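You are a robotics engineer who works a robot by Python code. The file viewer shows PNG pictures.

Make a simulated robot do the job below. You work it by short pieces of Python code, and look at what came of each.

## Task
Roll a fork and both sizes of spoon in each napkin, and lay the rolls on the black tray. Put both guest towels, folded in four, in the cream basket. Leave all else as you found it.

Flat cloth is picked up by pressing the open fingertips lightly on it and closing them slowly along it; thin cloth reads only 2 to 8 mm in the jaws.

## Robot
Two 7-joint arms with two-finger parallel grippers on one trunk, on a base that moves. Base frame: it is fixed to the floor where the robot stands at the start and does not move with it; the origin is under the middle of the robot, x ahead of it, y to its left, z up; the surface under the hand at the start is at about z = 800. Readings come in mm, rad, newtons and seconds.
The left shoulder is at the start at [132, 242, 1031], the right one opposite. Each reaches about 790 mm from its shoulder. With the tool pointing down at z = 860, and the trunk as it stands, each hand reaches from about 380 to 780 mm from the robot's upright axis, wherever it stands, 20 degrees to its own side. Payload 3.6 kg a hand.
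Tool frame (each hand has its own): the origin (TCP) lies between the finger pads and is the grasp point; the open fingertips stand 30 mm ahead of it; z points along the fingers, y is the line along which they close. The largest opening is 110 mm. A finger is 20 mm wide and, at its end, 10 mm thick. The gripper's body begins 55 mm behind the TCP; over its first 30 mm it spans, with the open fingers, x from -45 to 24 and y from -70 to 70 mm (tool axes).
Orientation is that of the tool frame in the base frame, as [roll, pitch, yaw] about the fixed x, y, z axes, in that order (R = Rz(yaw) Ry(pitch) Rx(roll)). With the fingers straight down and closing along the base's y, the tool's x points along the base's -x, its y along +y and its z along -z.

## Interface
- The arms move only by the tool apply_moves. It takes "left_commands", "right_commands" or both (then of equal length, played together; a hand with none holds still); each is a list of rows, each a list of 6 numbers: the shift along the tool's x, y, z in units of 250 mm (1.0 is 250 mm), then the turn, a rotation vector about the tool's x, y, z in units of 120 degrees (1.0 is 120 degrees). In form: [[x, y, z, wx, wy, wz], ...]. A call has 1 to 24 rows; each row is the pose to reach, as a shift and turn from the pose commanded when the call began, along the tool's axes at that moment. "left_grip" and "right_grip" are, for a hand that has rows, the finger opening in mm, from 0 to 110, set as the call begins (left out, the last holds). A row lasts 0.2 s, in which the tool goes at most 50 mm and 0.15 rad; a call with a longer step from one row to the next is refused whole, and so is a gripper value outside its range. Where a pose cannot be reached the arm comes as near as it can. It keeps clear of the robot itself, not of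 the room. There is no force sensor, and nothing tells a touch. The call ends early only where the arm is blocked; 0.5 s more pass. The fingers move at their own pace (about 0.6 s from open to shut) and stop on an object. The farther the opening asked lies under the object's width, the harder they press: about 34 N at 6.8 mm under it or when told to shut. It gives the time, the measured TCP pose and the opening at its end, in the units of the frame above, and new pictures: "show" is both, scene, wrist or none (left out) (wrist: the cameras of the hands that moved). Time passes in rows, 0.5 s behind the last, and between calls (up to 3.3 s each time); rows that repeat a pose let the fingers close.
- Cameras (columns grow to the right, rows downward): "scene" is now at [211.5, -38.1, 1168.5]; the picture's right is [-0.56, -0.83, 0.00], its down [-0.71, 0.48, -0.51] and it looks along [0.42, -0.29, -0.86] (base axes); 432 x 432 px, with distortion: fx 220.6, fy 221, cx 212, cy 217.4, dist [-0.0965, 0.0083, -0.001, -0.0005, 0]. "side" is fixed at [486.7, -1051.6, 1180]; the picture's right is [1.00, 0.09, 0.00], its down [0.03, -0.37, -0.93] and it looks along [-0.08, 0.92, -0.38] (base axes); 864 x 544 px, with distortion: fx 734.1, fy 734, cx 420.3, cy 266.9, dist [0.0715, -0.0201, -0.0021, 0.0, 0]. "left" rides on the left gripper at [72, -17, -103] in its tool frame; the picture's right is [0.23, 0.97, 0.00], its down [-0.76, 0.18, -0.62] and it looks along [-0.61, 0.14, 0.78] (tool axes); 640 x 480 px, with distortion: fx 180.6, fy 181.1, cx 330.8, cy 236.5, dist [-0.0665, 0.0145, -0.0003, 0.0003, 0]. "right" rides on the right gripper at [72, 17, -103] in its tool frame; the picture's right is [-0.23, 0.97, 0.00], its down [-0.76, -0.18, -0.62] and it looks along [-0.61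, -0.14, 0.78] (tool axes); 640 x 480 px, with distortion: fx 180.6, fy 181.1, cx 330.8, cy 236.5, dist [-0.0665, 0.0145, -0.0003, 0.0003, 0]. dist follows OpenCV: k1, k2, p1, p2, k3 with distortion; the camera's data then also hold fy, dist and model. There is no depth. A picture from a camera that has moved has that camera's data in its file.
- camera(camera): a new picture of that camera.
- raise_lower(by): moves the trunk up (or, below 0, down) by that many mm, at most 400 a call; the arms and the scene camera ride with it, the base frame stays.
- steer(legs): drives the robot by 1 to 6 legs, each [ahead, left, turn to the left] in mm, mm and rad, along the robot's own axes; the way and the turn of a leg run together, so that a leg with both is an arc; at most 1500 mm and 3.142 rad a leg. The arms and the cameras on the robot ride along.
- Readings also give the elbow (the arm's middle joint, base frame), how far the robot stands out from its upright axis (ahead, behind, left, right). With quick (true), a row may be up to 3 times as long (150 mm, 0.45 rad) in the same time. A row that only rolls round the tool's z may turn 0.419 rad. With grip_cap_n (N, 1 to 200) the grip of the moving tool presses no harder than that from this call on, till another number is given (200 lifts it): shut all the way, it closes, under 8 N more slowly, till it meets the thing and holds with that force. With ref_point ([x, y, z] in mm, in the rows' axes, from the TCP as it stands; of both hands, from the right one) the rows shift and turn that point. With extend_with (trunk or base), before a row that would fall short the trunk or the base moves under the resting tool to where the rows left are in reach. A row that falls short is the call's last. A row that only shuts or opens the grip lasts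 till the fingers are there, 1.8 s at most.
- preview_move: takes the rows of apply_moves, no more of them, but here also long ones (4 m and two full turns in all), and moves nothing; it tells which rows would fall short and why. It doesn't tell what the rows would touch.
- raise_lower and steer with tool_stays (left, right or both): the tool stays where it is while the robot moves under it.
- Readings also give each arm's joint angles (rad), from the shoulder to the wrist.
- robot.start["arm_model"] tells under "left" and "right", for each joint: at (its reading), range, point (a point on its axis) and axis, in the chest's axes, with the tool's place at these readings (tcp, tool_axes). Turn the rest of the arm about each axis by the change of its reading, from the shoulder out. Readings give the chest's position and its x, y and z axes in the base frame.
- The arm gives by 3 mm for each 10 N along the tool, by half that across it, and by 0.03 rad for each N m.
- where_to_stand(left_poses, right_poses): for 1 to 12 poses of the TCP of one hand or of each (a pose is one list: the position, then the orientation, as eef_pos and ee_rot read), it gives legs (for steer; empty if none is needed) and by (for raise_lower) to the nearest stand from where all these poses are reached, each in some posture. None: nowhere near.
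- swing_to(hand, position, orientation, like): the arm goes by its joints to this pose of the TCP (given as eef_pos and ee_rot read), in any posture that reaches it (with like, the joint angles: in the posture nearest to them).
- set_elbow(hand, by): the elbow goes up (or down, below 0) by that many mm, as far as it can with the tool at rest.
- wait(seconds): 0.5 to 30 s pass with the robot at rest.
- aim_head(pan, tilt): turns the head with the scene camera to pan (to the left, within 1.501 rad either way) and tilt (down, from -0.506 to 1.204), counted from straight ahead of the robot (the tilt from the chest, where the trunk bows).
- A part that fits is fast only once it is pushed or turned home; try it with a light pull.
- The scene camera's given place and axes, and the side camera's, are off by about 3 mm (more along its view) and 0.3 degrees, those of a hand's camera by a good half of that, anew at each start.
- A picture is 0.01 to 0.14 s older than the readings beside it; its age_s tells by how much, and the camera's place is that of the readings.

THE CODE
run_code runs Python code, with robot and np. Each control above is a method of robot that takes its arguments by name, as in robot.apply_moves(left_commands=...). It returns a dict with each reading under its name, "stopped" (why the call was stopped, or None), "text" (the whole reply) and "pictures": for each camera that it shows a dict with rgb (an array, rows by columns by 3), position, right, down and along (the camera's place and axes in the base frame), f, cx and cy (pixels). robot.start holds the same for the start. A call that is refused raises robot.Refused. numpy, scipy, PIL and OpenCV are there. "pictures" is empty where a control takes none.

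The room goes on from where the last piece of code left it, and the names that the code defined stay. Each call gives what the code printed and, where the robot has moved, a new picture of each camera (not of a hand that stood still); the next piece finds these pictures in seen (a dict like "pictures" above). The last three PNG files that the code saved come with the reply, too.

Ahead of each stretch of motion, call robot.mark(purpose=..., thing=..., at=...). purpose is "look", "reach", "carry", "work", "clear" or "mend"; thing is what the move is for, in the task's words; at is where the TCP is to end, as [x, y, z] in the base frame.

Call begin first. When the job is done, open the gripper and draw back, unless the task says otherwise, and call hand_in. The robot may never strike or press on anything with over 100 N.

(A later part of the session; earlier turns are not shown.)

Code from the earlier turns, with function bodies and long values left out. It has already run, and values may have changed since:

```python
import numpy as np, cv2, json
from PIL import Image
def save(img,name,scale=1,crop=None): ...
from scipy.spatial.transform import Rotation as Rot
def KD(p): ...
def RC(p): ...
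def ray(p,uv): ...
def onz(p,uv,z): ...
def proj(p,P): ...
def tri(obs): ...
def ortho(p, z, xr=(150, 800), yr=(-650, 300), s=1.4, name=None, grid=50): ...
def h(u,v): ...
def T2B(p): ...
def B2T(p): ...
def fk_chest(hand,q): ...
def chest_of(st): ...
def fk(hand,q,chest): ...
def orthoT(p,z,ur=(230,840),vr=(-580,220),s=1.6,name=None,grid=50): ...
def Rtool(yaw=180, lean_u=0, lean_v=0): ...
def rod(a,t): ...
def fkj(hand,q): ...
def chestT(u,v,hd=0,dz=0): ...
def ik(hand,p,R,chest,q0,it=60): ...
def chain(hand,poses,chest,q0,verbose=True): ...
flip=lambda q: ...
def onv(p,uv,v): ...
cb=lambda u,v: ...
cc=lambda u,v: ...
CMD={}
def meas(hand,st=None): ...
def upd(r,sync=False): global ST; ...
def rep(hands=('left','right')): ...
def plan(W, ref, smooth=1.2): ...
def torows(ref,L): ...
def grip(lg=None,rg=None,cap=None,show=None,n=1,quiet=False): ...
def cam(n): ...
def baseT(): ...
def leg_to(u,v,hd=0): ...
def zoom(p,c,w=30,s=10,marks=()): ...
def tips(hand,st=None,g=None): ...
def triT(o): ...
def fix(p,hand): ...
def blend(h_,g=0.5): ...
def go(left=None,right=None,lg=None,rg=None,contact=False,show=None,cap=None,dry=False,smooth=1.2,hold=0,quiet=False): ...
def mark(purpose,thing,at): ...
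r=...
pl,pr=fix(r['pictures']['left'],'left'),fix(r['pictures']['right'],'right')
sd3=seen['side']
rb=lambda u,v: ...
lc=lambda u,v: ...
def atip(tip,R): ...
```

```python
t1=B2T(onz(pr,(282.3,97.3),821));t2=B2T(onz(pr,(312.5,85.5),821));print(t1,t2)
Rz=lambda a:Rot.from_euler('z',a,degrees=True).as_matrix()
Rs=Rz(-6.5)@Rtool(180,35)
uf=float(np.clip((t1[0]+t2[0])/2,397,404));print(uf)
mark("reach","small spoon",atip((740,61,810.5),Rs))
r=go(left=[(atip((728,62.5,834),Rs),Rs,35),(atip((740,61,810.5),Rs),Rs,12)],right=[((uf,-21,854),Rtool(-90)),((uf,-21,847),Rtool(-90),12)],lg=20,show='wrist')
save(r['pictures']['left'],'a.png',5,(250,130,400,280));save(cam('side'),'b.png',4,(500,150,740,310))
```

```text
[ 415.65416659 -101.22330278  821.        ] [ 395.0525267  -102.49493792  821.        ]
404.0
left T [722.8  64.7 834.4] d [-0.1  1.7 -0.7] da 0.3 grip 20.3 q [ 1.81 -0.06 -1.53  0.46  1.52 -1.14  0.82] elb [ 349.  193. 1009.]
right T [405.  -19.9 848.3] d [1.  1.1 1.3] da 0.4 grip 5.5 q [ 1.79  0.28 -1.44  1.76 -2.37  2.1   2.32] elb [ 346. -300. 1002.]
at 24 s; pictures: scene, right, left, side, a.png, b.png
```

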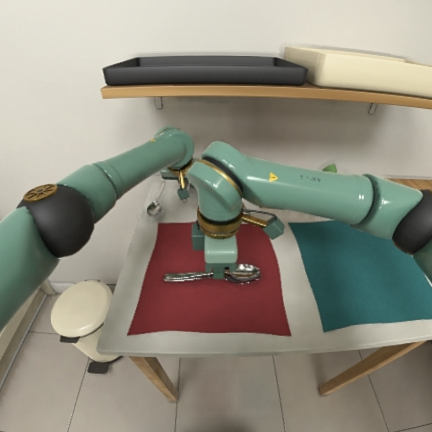

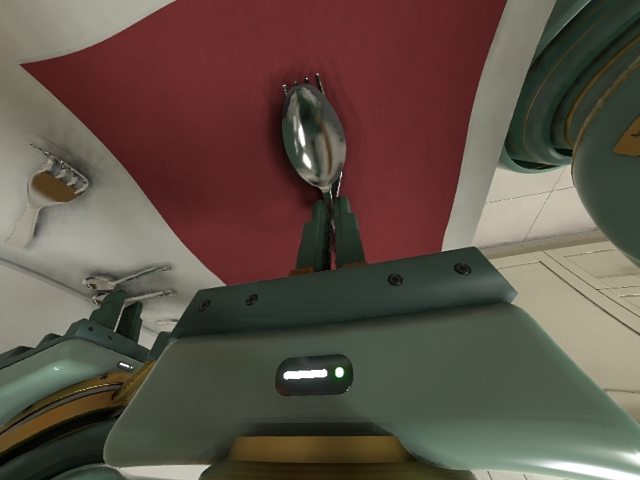

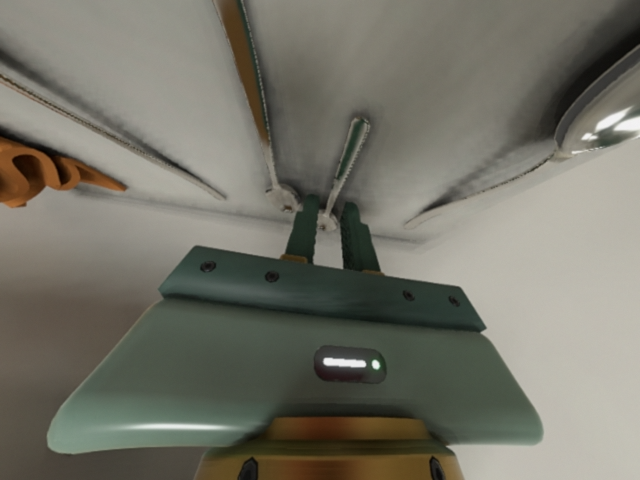

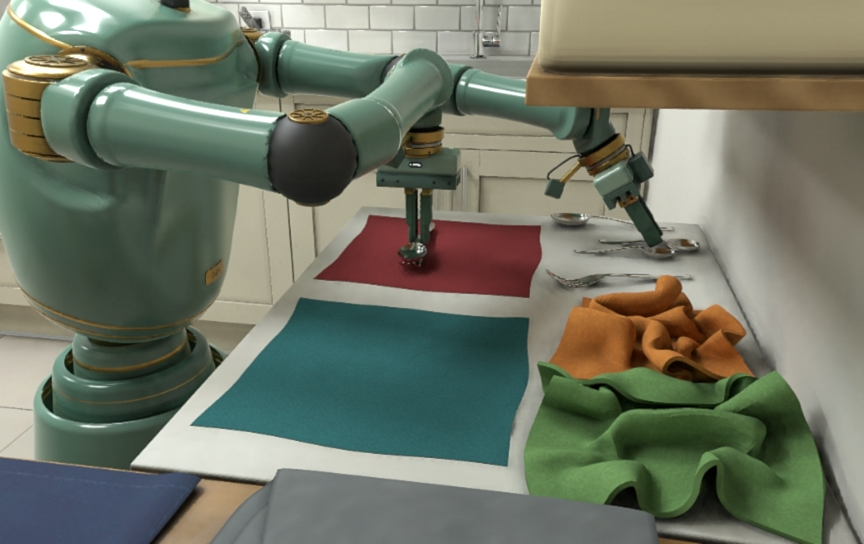

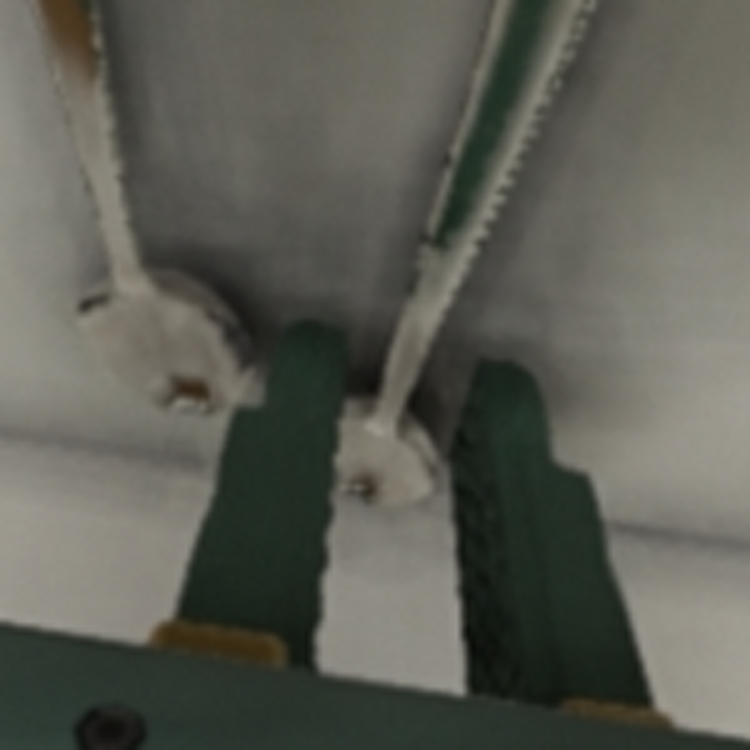

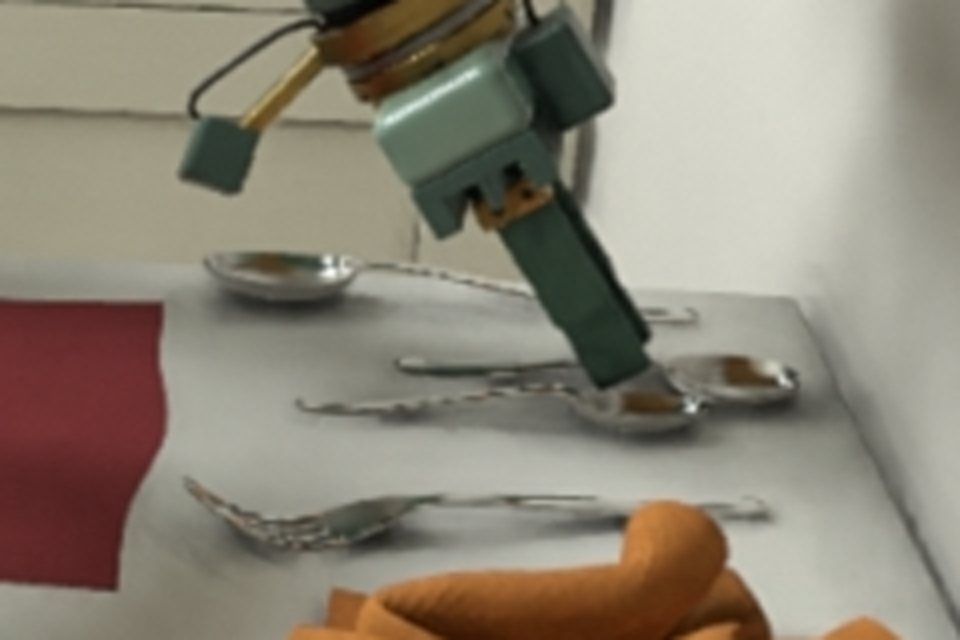

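```python
grip(lg=0,rg=24)
Rp=Rz(-90)@Rtool(180,35)
mark("carry","small spoon",atip((402,-32,828),Rp))
r=go(left=[(atip((735,63,835),Rs),Rs,25),(atip((600,50,850),Rs),Rz(-25)@Rs),(atip((430,-15,856),Rp),Rp),(atip((402,-30,850),Rp),Rp,25)],
     right=[((405,-21,882),Rtool(-90),25),((380,-130,885),Rtool(-90)),((345,-200,880),Rtool(-90)),((345,-200,880),Rtool(-90))],show='both')
pl,pr=fix(r['pictures']['left'],'left'),fix(r['pictures']['right'],'right')
save(pl,'a.png',3,(200,40,460,290));save(pr,'b.png',4,(220,150,440,290));save(r['pictures']['scene'],'c.png',5,(120,220,320,340))
```

```text
left T [723.3  64.7 834.3] d [ 0.4  1.8 -0.8] da 0.3 grip 4.2 q [ 1.81 -0.06 -1.52  0.45  1.52 -1.14  0.81] elb [ 348.  189. 1009.]
right T [404.7 -20.6 846.6] d [ 0.7  0.4 -0.4] da 0.5 grip 24.3 q [ 1.79  0.28 -1.43  1.77 -2.37  2.1   2.33] elb [ 346. -298. 1005.]
left T [401.7 -12.3 873.3] d [-0.3  0.5 -1.3] da 0.3 grip 4.2 q [ 1.77  0.53 -1.44  1.94  1.97 -1.26  0.15] elb [ 324.  371. 1002.]
right T [ 344.5 -197.6  879. ] d [-0.5  2.4 -1. ] da 0.2 grip 24.3 q [ 1.81  0.9  -1.34  2.26 -2.24  2.15  2.18] elb [ 254. -469. 1020.]
at 28 s; pictures: scene, right, left, side, a.png, b.png, c.png
```

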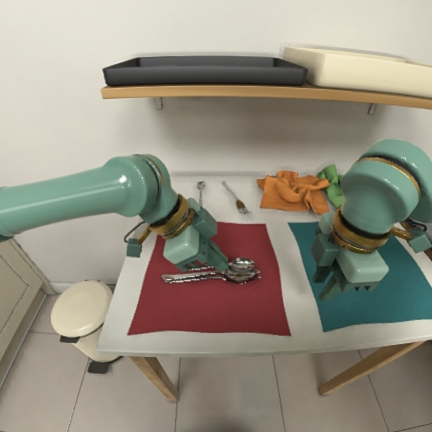

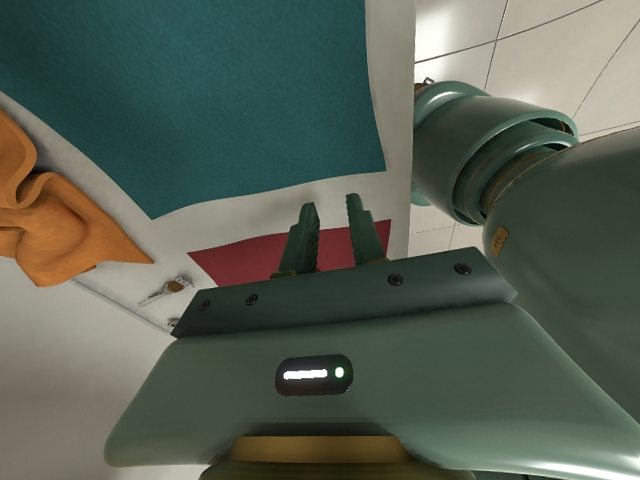

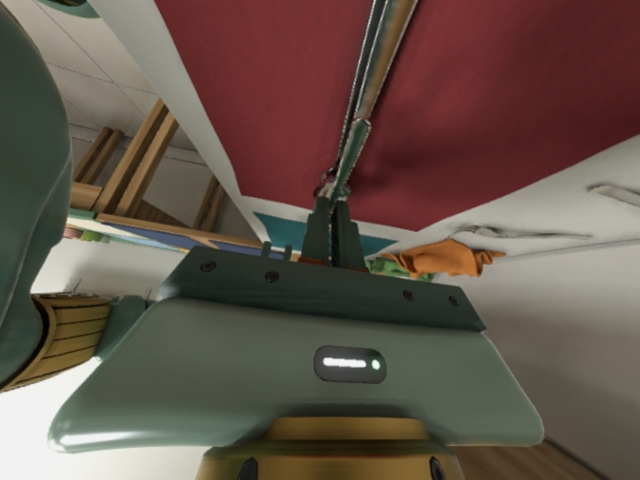

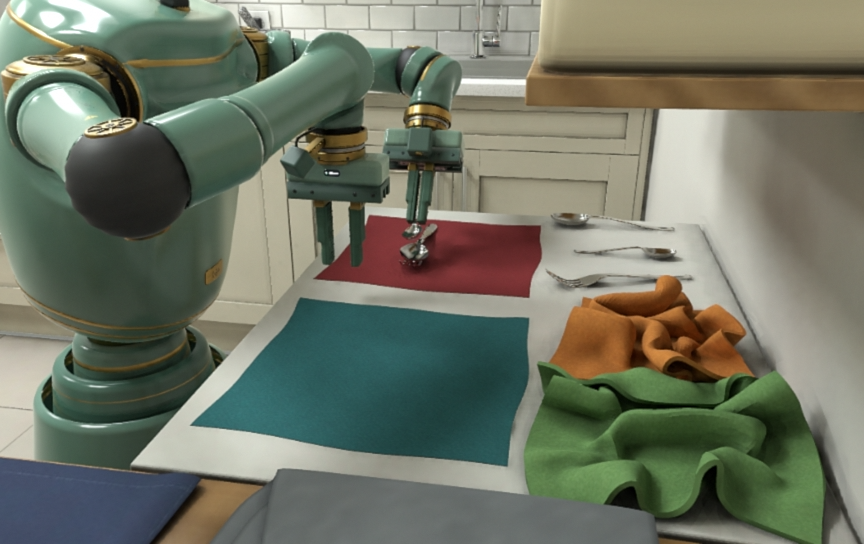

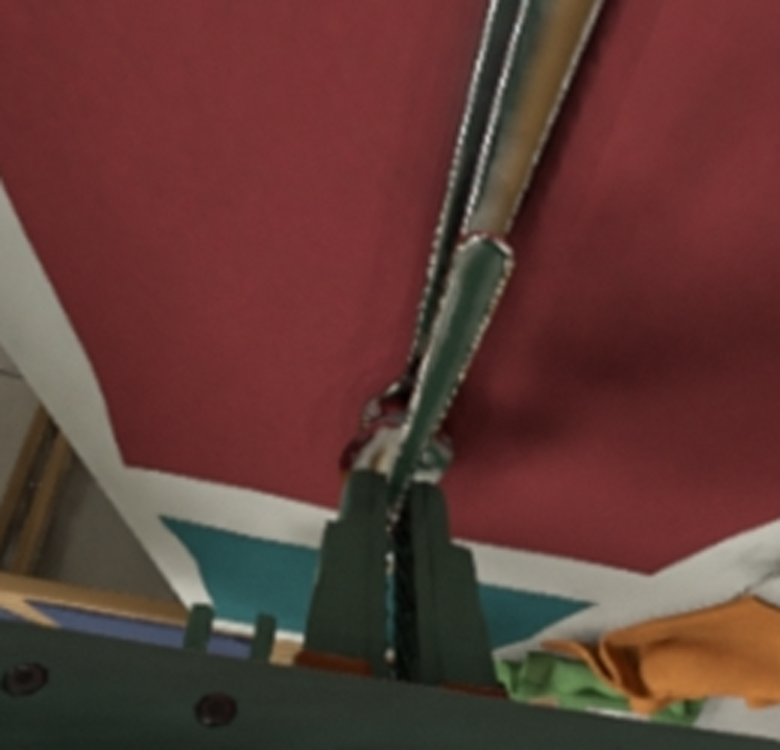

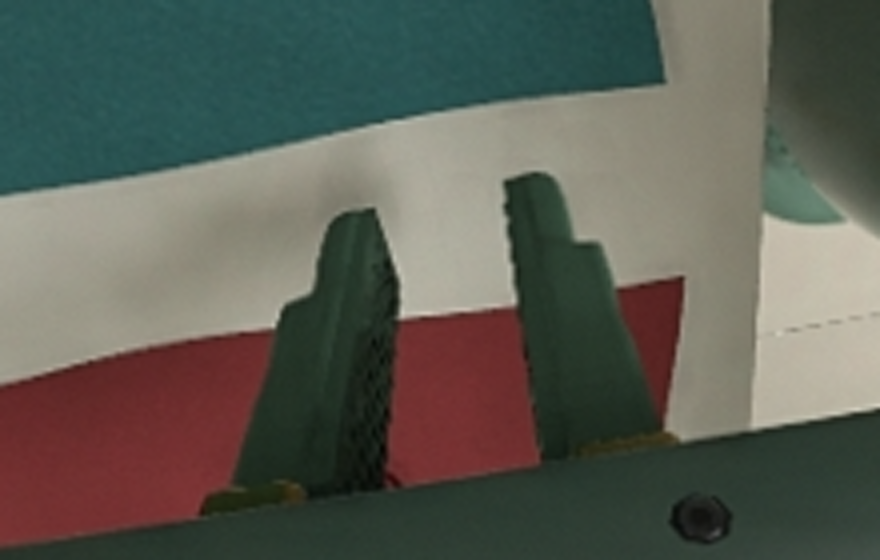

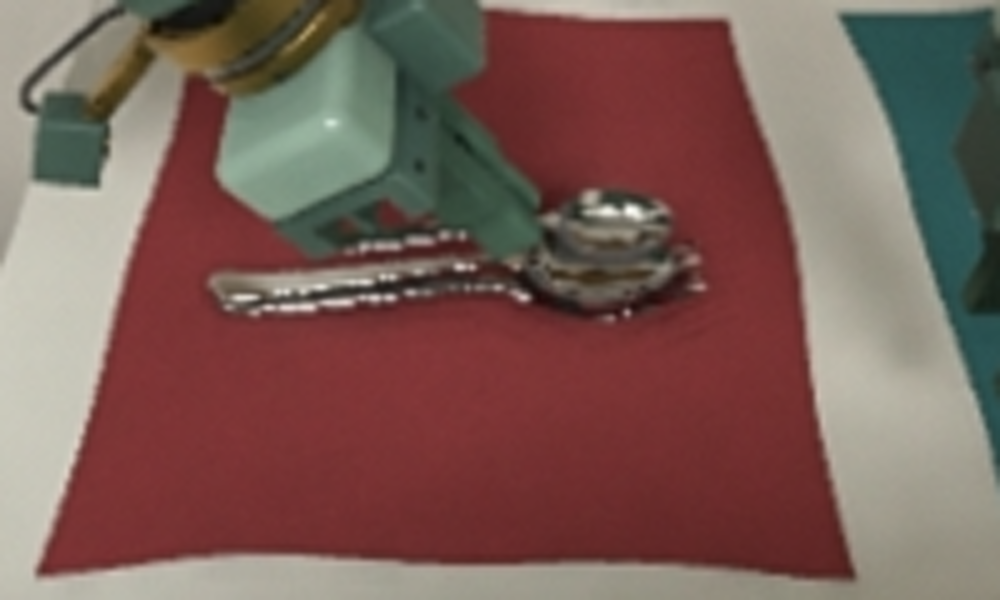

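```python
sd4=seen['side'];sc4=seen['scene']
def gridmarks(p,P): return proj(p,np.array([T2B(x) for x in P]))
M=[(u,-65,z) for u in(385,405,425) for z in(802,812,822,832,842)]
a=zoom(sd4,(417,245),36,11,gridmarks(sd4,M))
M2=[(405,v,z) for v in(-100,-65,-30,0,50,100) for z in(812,)]
b=zoom(sc4,(240,270),36,11,gridmarks(sc4,M2))
Image.fromarray(np.hstack([a,b])).save('a.png')
```

```text
at 28 s; pictures: a.png
```

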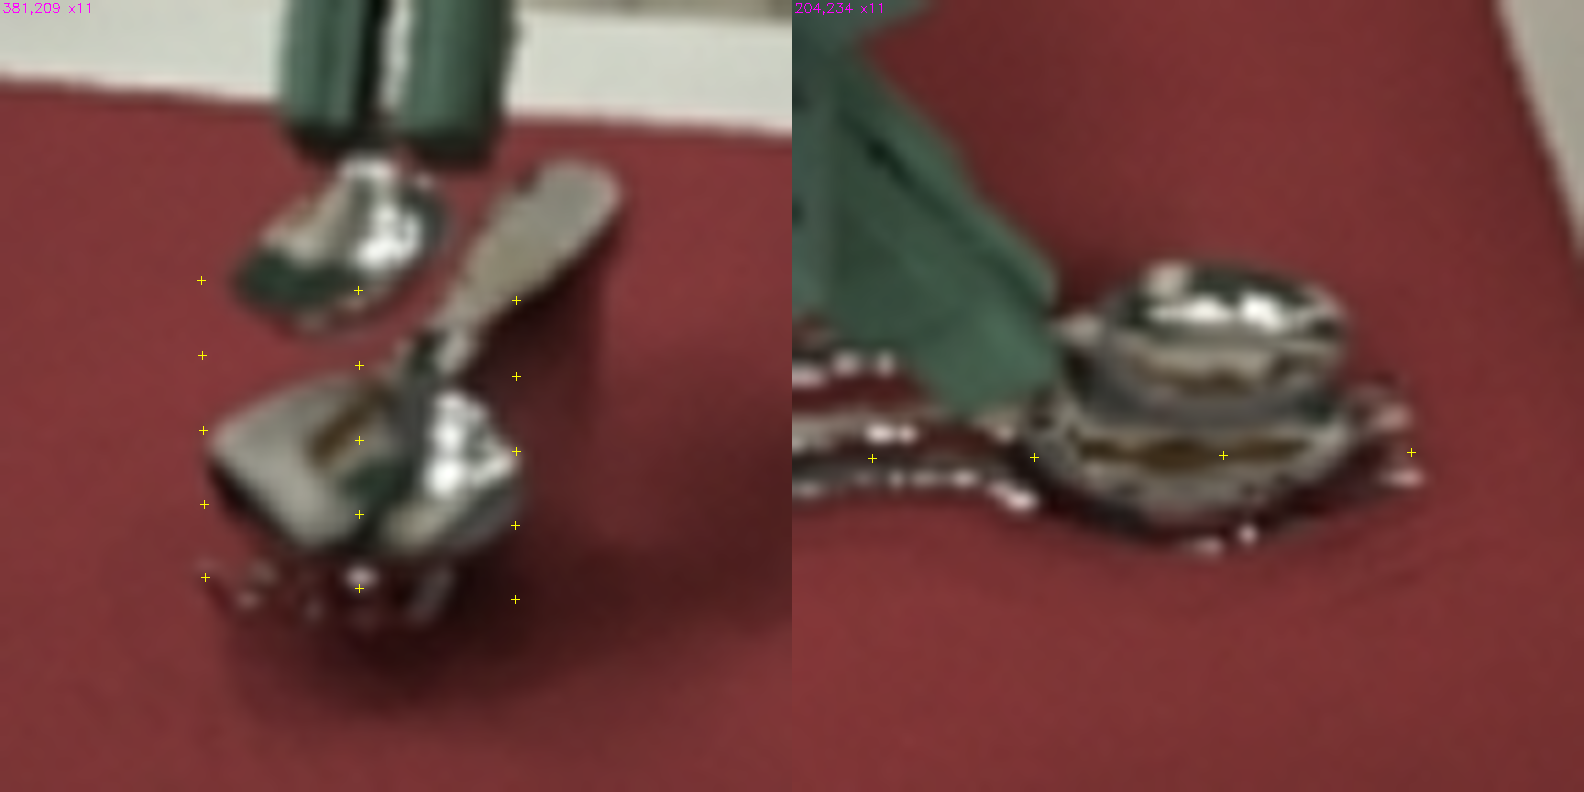

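```python
go(left=[(atip((404.5,-27,830),Rp),Rp,12)])
mark("clear","small spoon",atip((404.5,-27,830),Rp))
grip(lg=22)
mark("reach","near edge of the red napkin",[323,72,832])
r=go(left=[(atip((404,-12,862),Rp),Rp,30),((340,72,880),Rtool(90)),((324,72,858),Rtool(90),30)],
     right=[((345,-190,880),Rtool(-90)),((332,-88,878),Rtool(-90)),((324,-84,858),Rtool(-90),30)],lg=36,rg=36,show='both')
pl,pr=fix(r['pictures']['left'],'left'),fix(r['pictures']['right'],'right')
a=orthoT(pl,802,ur=(260,470),vr=(-20,180),s=3,grid=20);b=orthoT(pr,802,ur=(260,470),vr=(-190,10),s=3,grid=20)
Image.fromarray(np.hstack([a,b])).save('a.png');save(r['pictures']['scene'],'c.png',5,(120,220,320,340))
```

```text
left T [404.   -9.7 854.2] d [-0.5  0.1 -0.4] da 0.1 grip 4.2 q [ 1.73  0.54 -1.45  1.93  1.93 -1.24  0.12] elb [322. 375. 991.]
left T [404.3  -9.6 854.1] d [-0.2  0.1 -0.5] da 0.1 grip 22.4 q [ 1.73  0.54 -1.45  1.93  1.93 -1.24  0.12] elb [322. 375. 991.]
left T [324.3  71.6 857.8] d [ 0.3 -0.4 -0.2] da 0.3 grip 36.4 q [ 2.12  0.48 -1.75  2.18  2.21 -1.67  0.62] elb [ 326.  359. 1098.]
right T [323.  -84.2 859.3] d [-1.  -0.2  1.3] da 0.2 grip 36.3 q [ 1.75  0.51 -1.37  2.2  -2.35  2.17  2.49] elb [ 324. -370.  996.]
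at 32 s; pictures: scene, right, left, side, a.png, c.png
```

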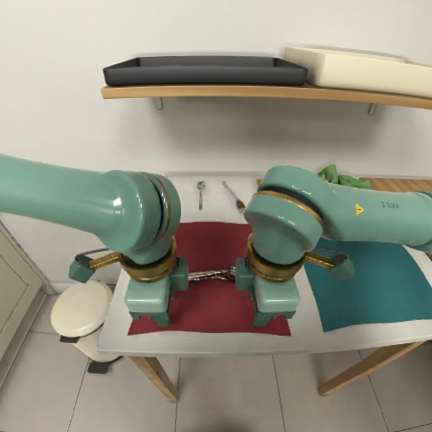

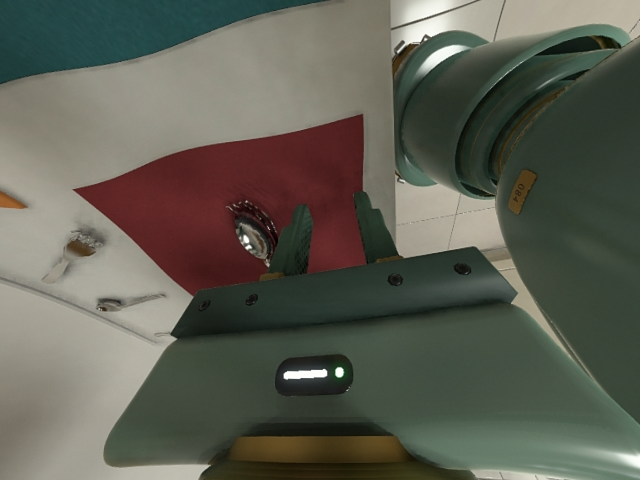

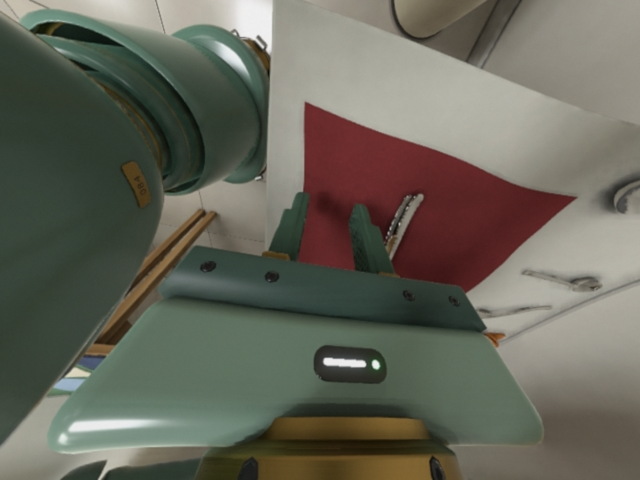

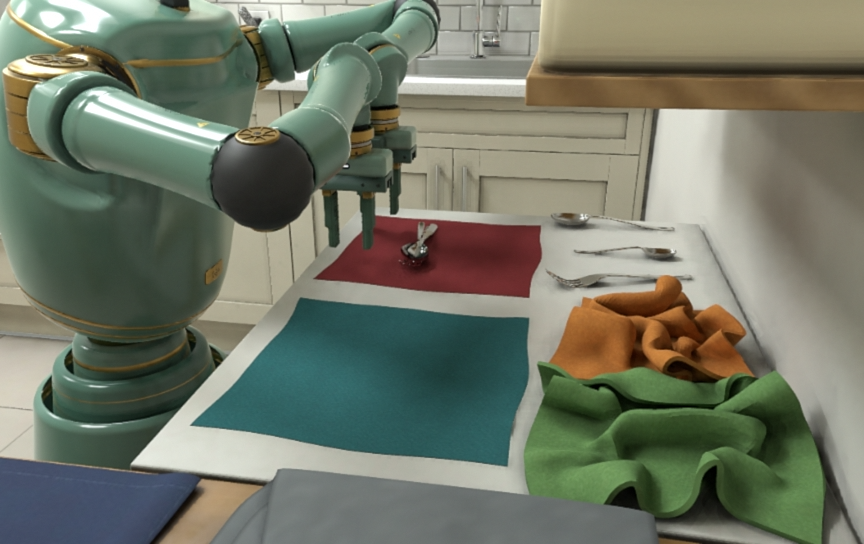

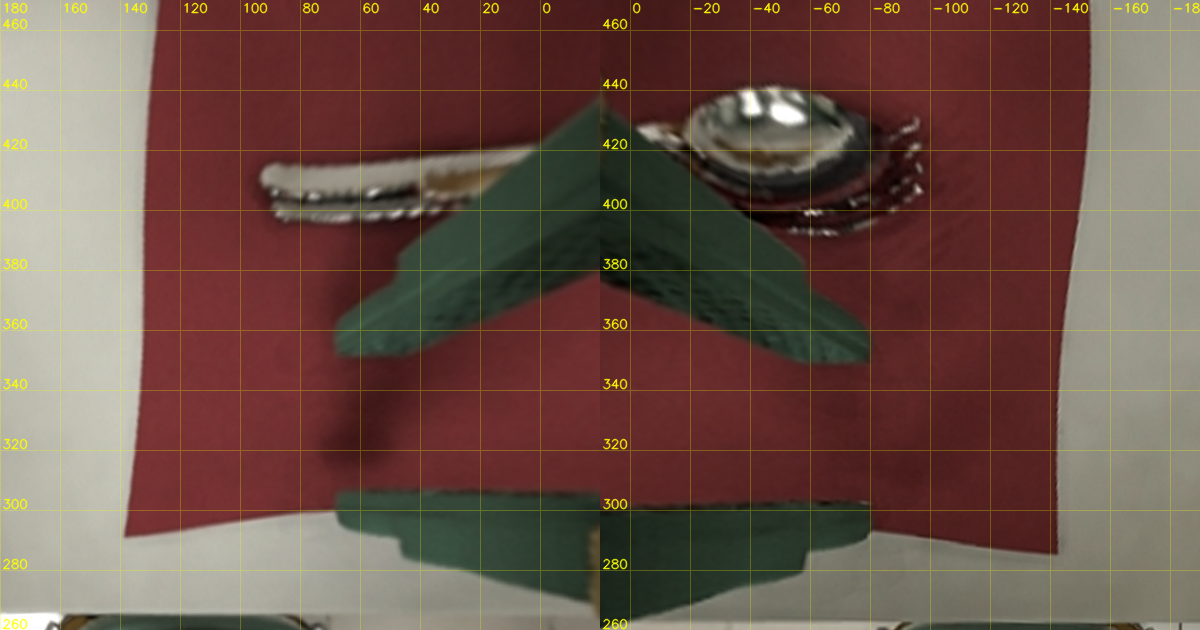

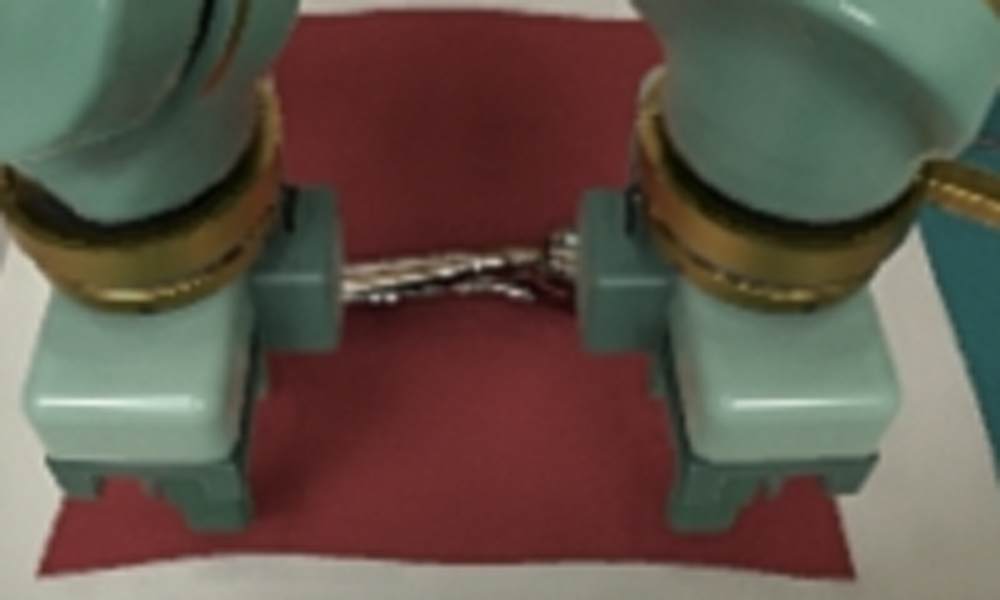

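```python
go(left=[((326,72,840),Rtool(90),20),((326,72,829.5),Rtool(90),7)],right=[((320,-84,840),Rtool(-90),20),((320,-84,829.5),Rtool(-90),7)])
save(cam('side'),'a.png',5,(290,190,490,310))
```

```text
left T [324.   72.5 831.9] d [-2.   0.5  2.4] da 0.3 grip 36.3 q [ 2.06  0.47 -1.78  2.18  2.12 -1.65  0.61] elb [ 328.  359. 1075.]
right T [320.3 -83.7 831.5] d [0.3 0.3 2. ] da 0.1 grip 36.3 q [ 1.7   0.51 -1.41  2.21 -2.4   2.13  2.51] elb [ 323. -372.  982.]
at 33 s; pictures: scene, right, left, side, a.png
```

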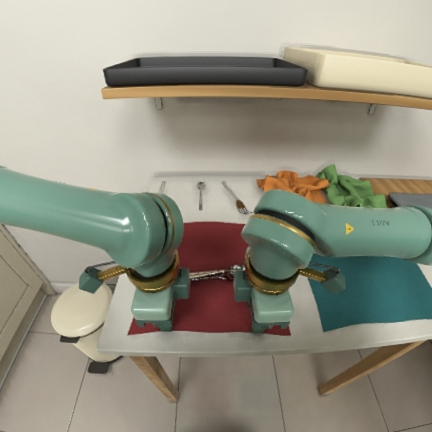

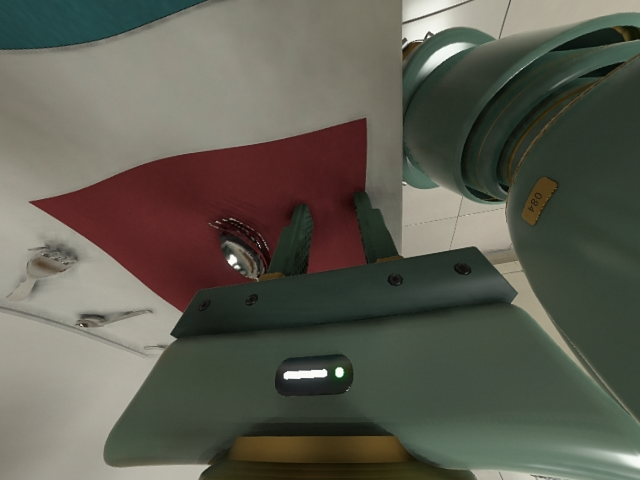

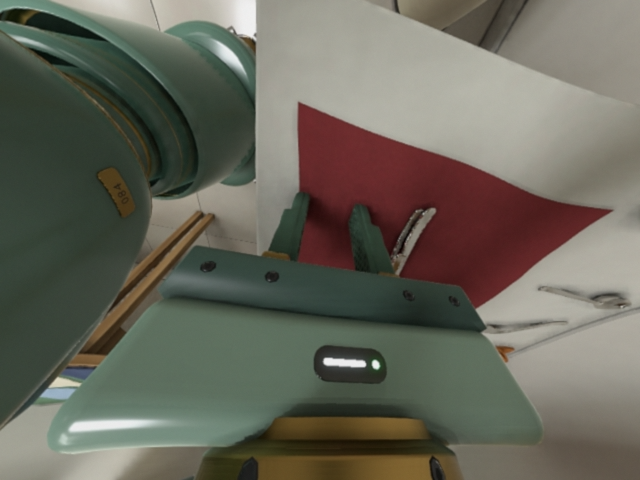

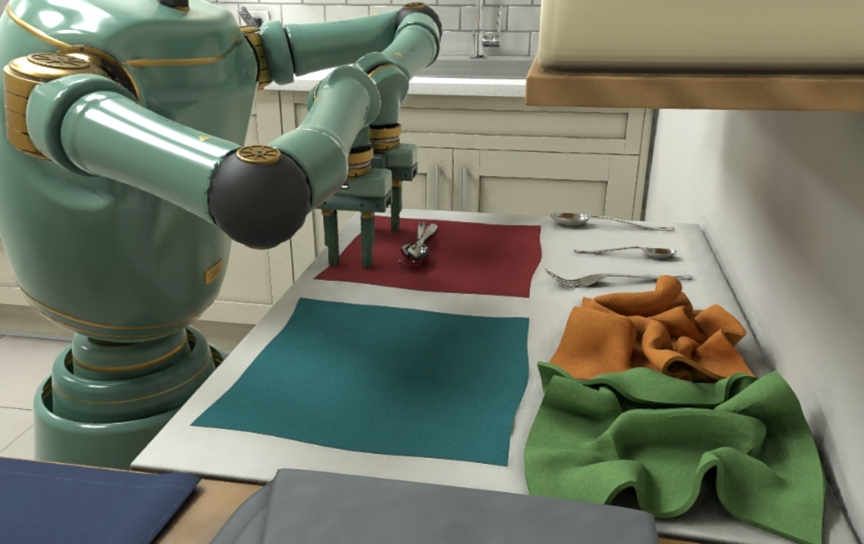

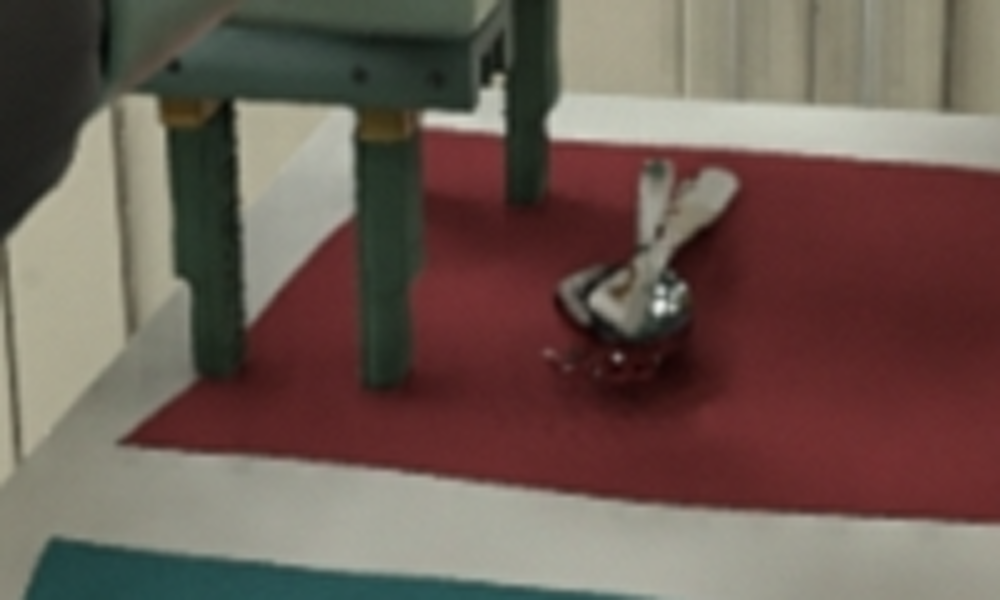

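```python
mark("work","near edge of the red napkin",[338,72,832])
def pinch(hands,g0,dirn,steps=(0.67,0.33,0),show='wrist',keep=1.0):
    # close from g0; the hand shifts along dirn so that the finger on that side stays put
    g=g0
    for i,f in enumerate(steps):
        g1=g0*f;kw={}
        for h_ in hands:
            d=np.array(dirn[h_] if isinstance(dirn,dict) else dirn,float)
            kw[h_]=[(CMD[h_][0]+d*keep*(g-max(g1,4))/2,CMD[h_][1],10)];kw[h_[0]+'g']=g1
        last=i==len(steps)-1
        r=go(**kw,contact=True,smooth=0.1,show=show if last else None,quiet=not last,hold=1 if last else 0);g=g1
    return r
r=pinch(('left','right'),36,(1,0,0))
def wr(r=None,s=3.2,crop=(205,60,455,290),name='b.png'):
    P=r['pictures'] if r else {k:cam(k) for k in('left','right')}
    x0,y0,x1,y1=crop
    Image.fromarray(np.hstack([cv2.resize(np.ascontiguousarray(P[k]['rgb'][y0:y1,x0:x1]),None,fx=s,fy=s,interpolation=cv2.INTER_CUBIC) for k in('left','right') if k in P])).save(name)
save(cam('side'),'a.png',5,(290,190,490,310));wr(r)
```

```text
left T [340.1  72.2 831.2] d [-1.9  0.2  1.7] da 0.3 grip 2.4 q [ 2.05  0.47 -1.78  2.12  2.13 -1.66  0.56] elb [ 326.  358. 1073.]
right T [335.3 -84.3 830.3] d [-0.7 -0.3  0.8] da 0.3 grip 1.5 q [ 1.71  0.52 -1.42  2.16 -2.39  2.11  2.46] elb [ 322. -375.  984.]
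at 37 s; pictures: scene, right, left, side, a.png, b.png
```

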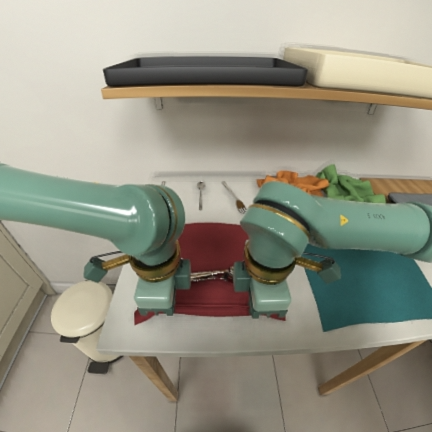

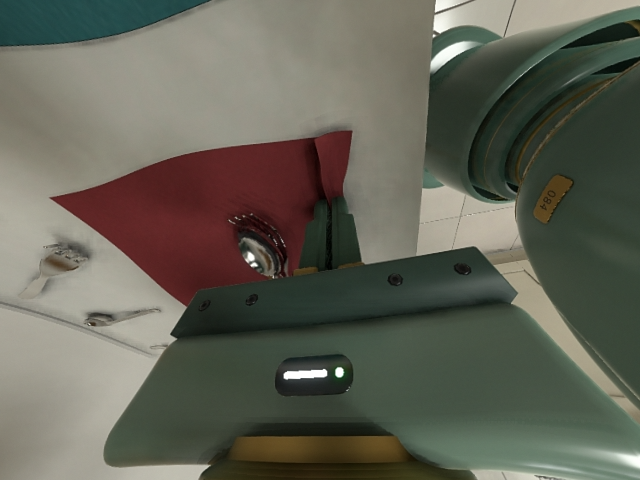

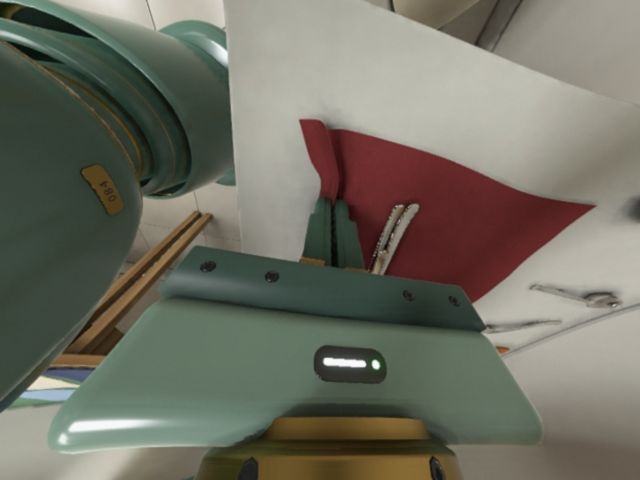

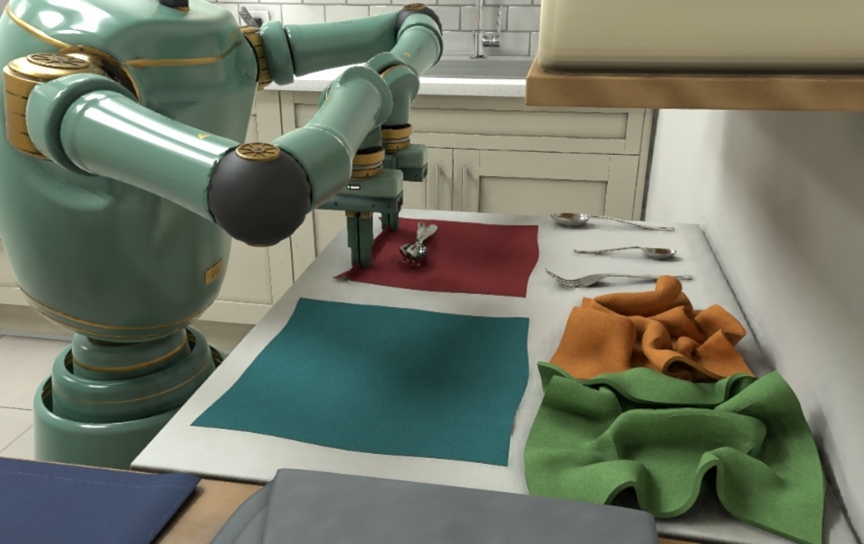

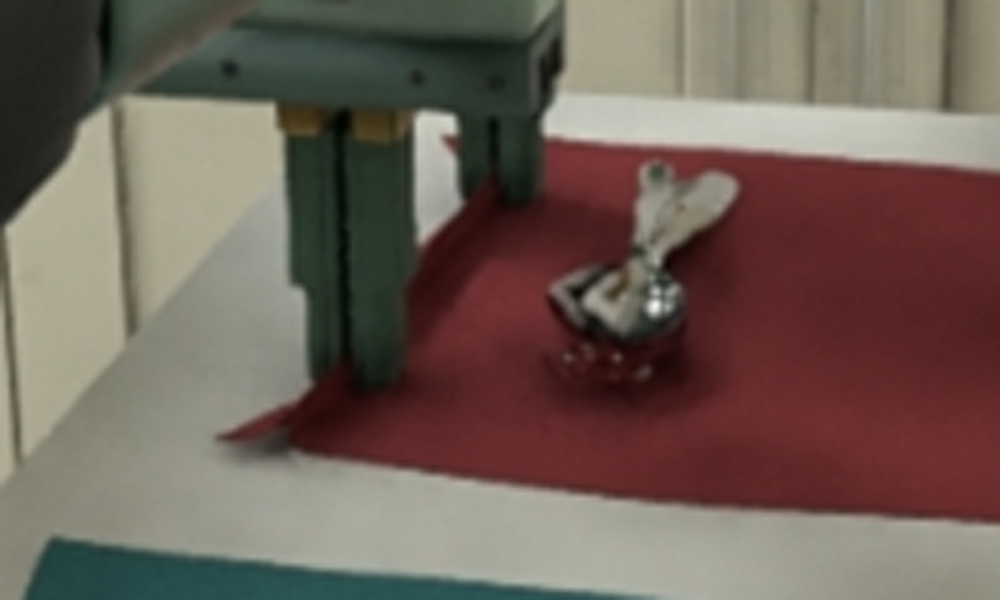

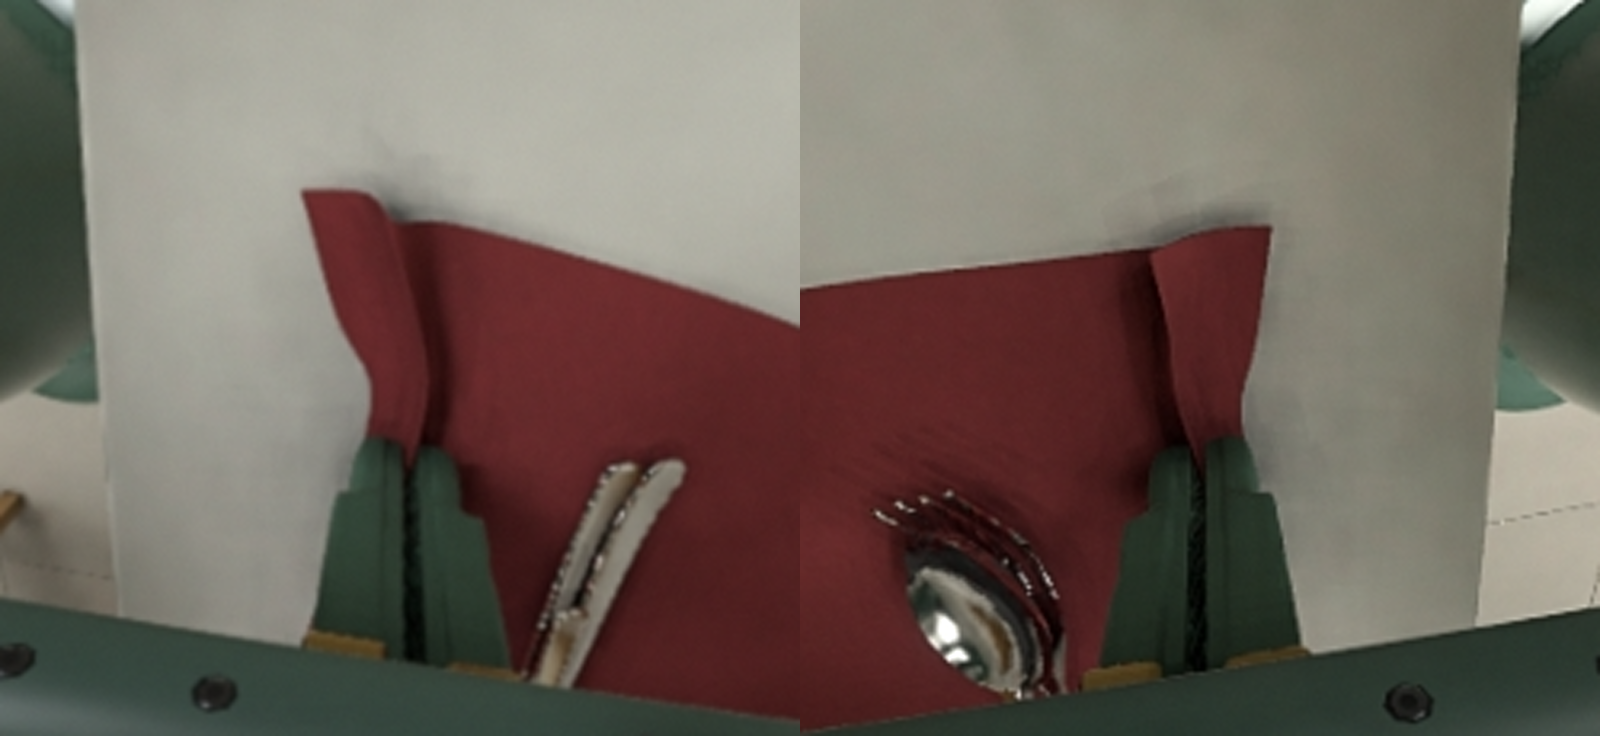

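```python
def tp(u,v,z,R,sp=None):
    w=(atip((u,v,z),R),R);return w+((sp,) if sp else ())
RL=lambda l=0,lv=0:Rtool(90,l,lv); RR=lambda l=0,lv=0:Rtool(-90,l,lv)
mark("work","red napkin over the cutlery",[425,72,865])
r=go(left=[tp(345,72,826,RL(0),15),tp(364,72,847,RL(-8),15),tp(390,72,853,RL(-17),15),tp(420,72,838,RL(-26),15)],
     right=[tp(341,-84,826,RR(0),15),tp(360,-84,847,RR(-8),15),tp(385,-84,854,RR(-17),15),tp(412,-84,843,RR(-26),15)],contact=True,show='wrist')
save(cam('side'),'a.png',5,(330,170,530,310));wr(r)
```

```text
left T [432.3  71.7 866.7] d [-0.9 -0.3  1.7] da 0.3 grip 2.3 q [ 2.04  0.3  -1.78  1.36  2.83 -2.05  0.15] elb [ 345.  307. 1073.]
right T [425.5 -82.7 869.8] d [ 0.3  1.3 -0.2] da 0.1 grip 1.5 q [ 1.87  0.35 -1.51  1.42 -2.04  2.32  1.85] elb [ 346. -320. 1028.]
at 40 s; pictures: scene, right, left, side, a.png, b.png
```

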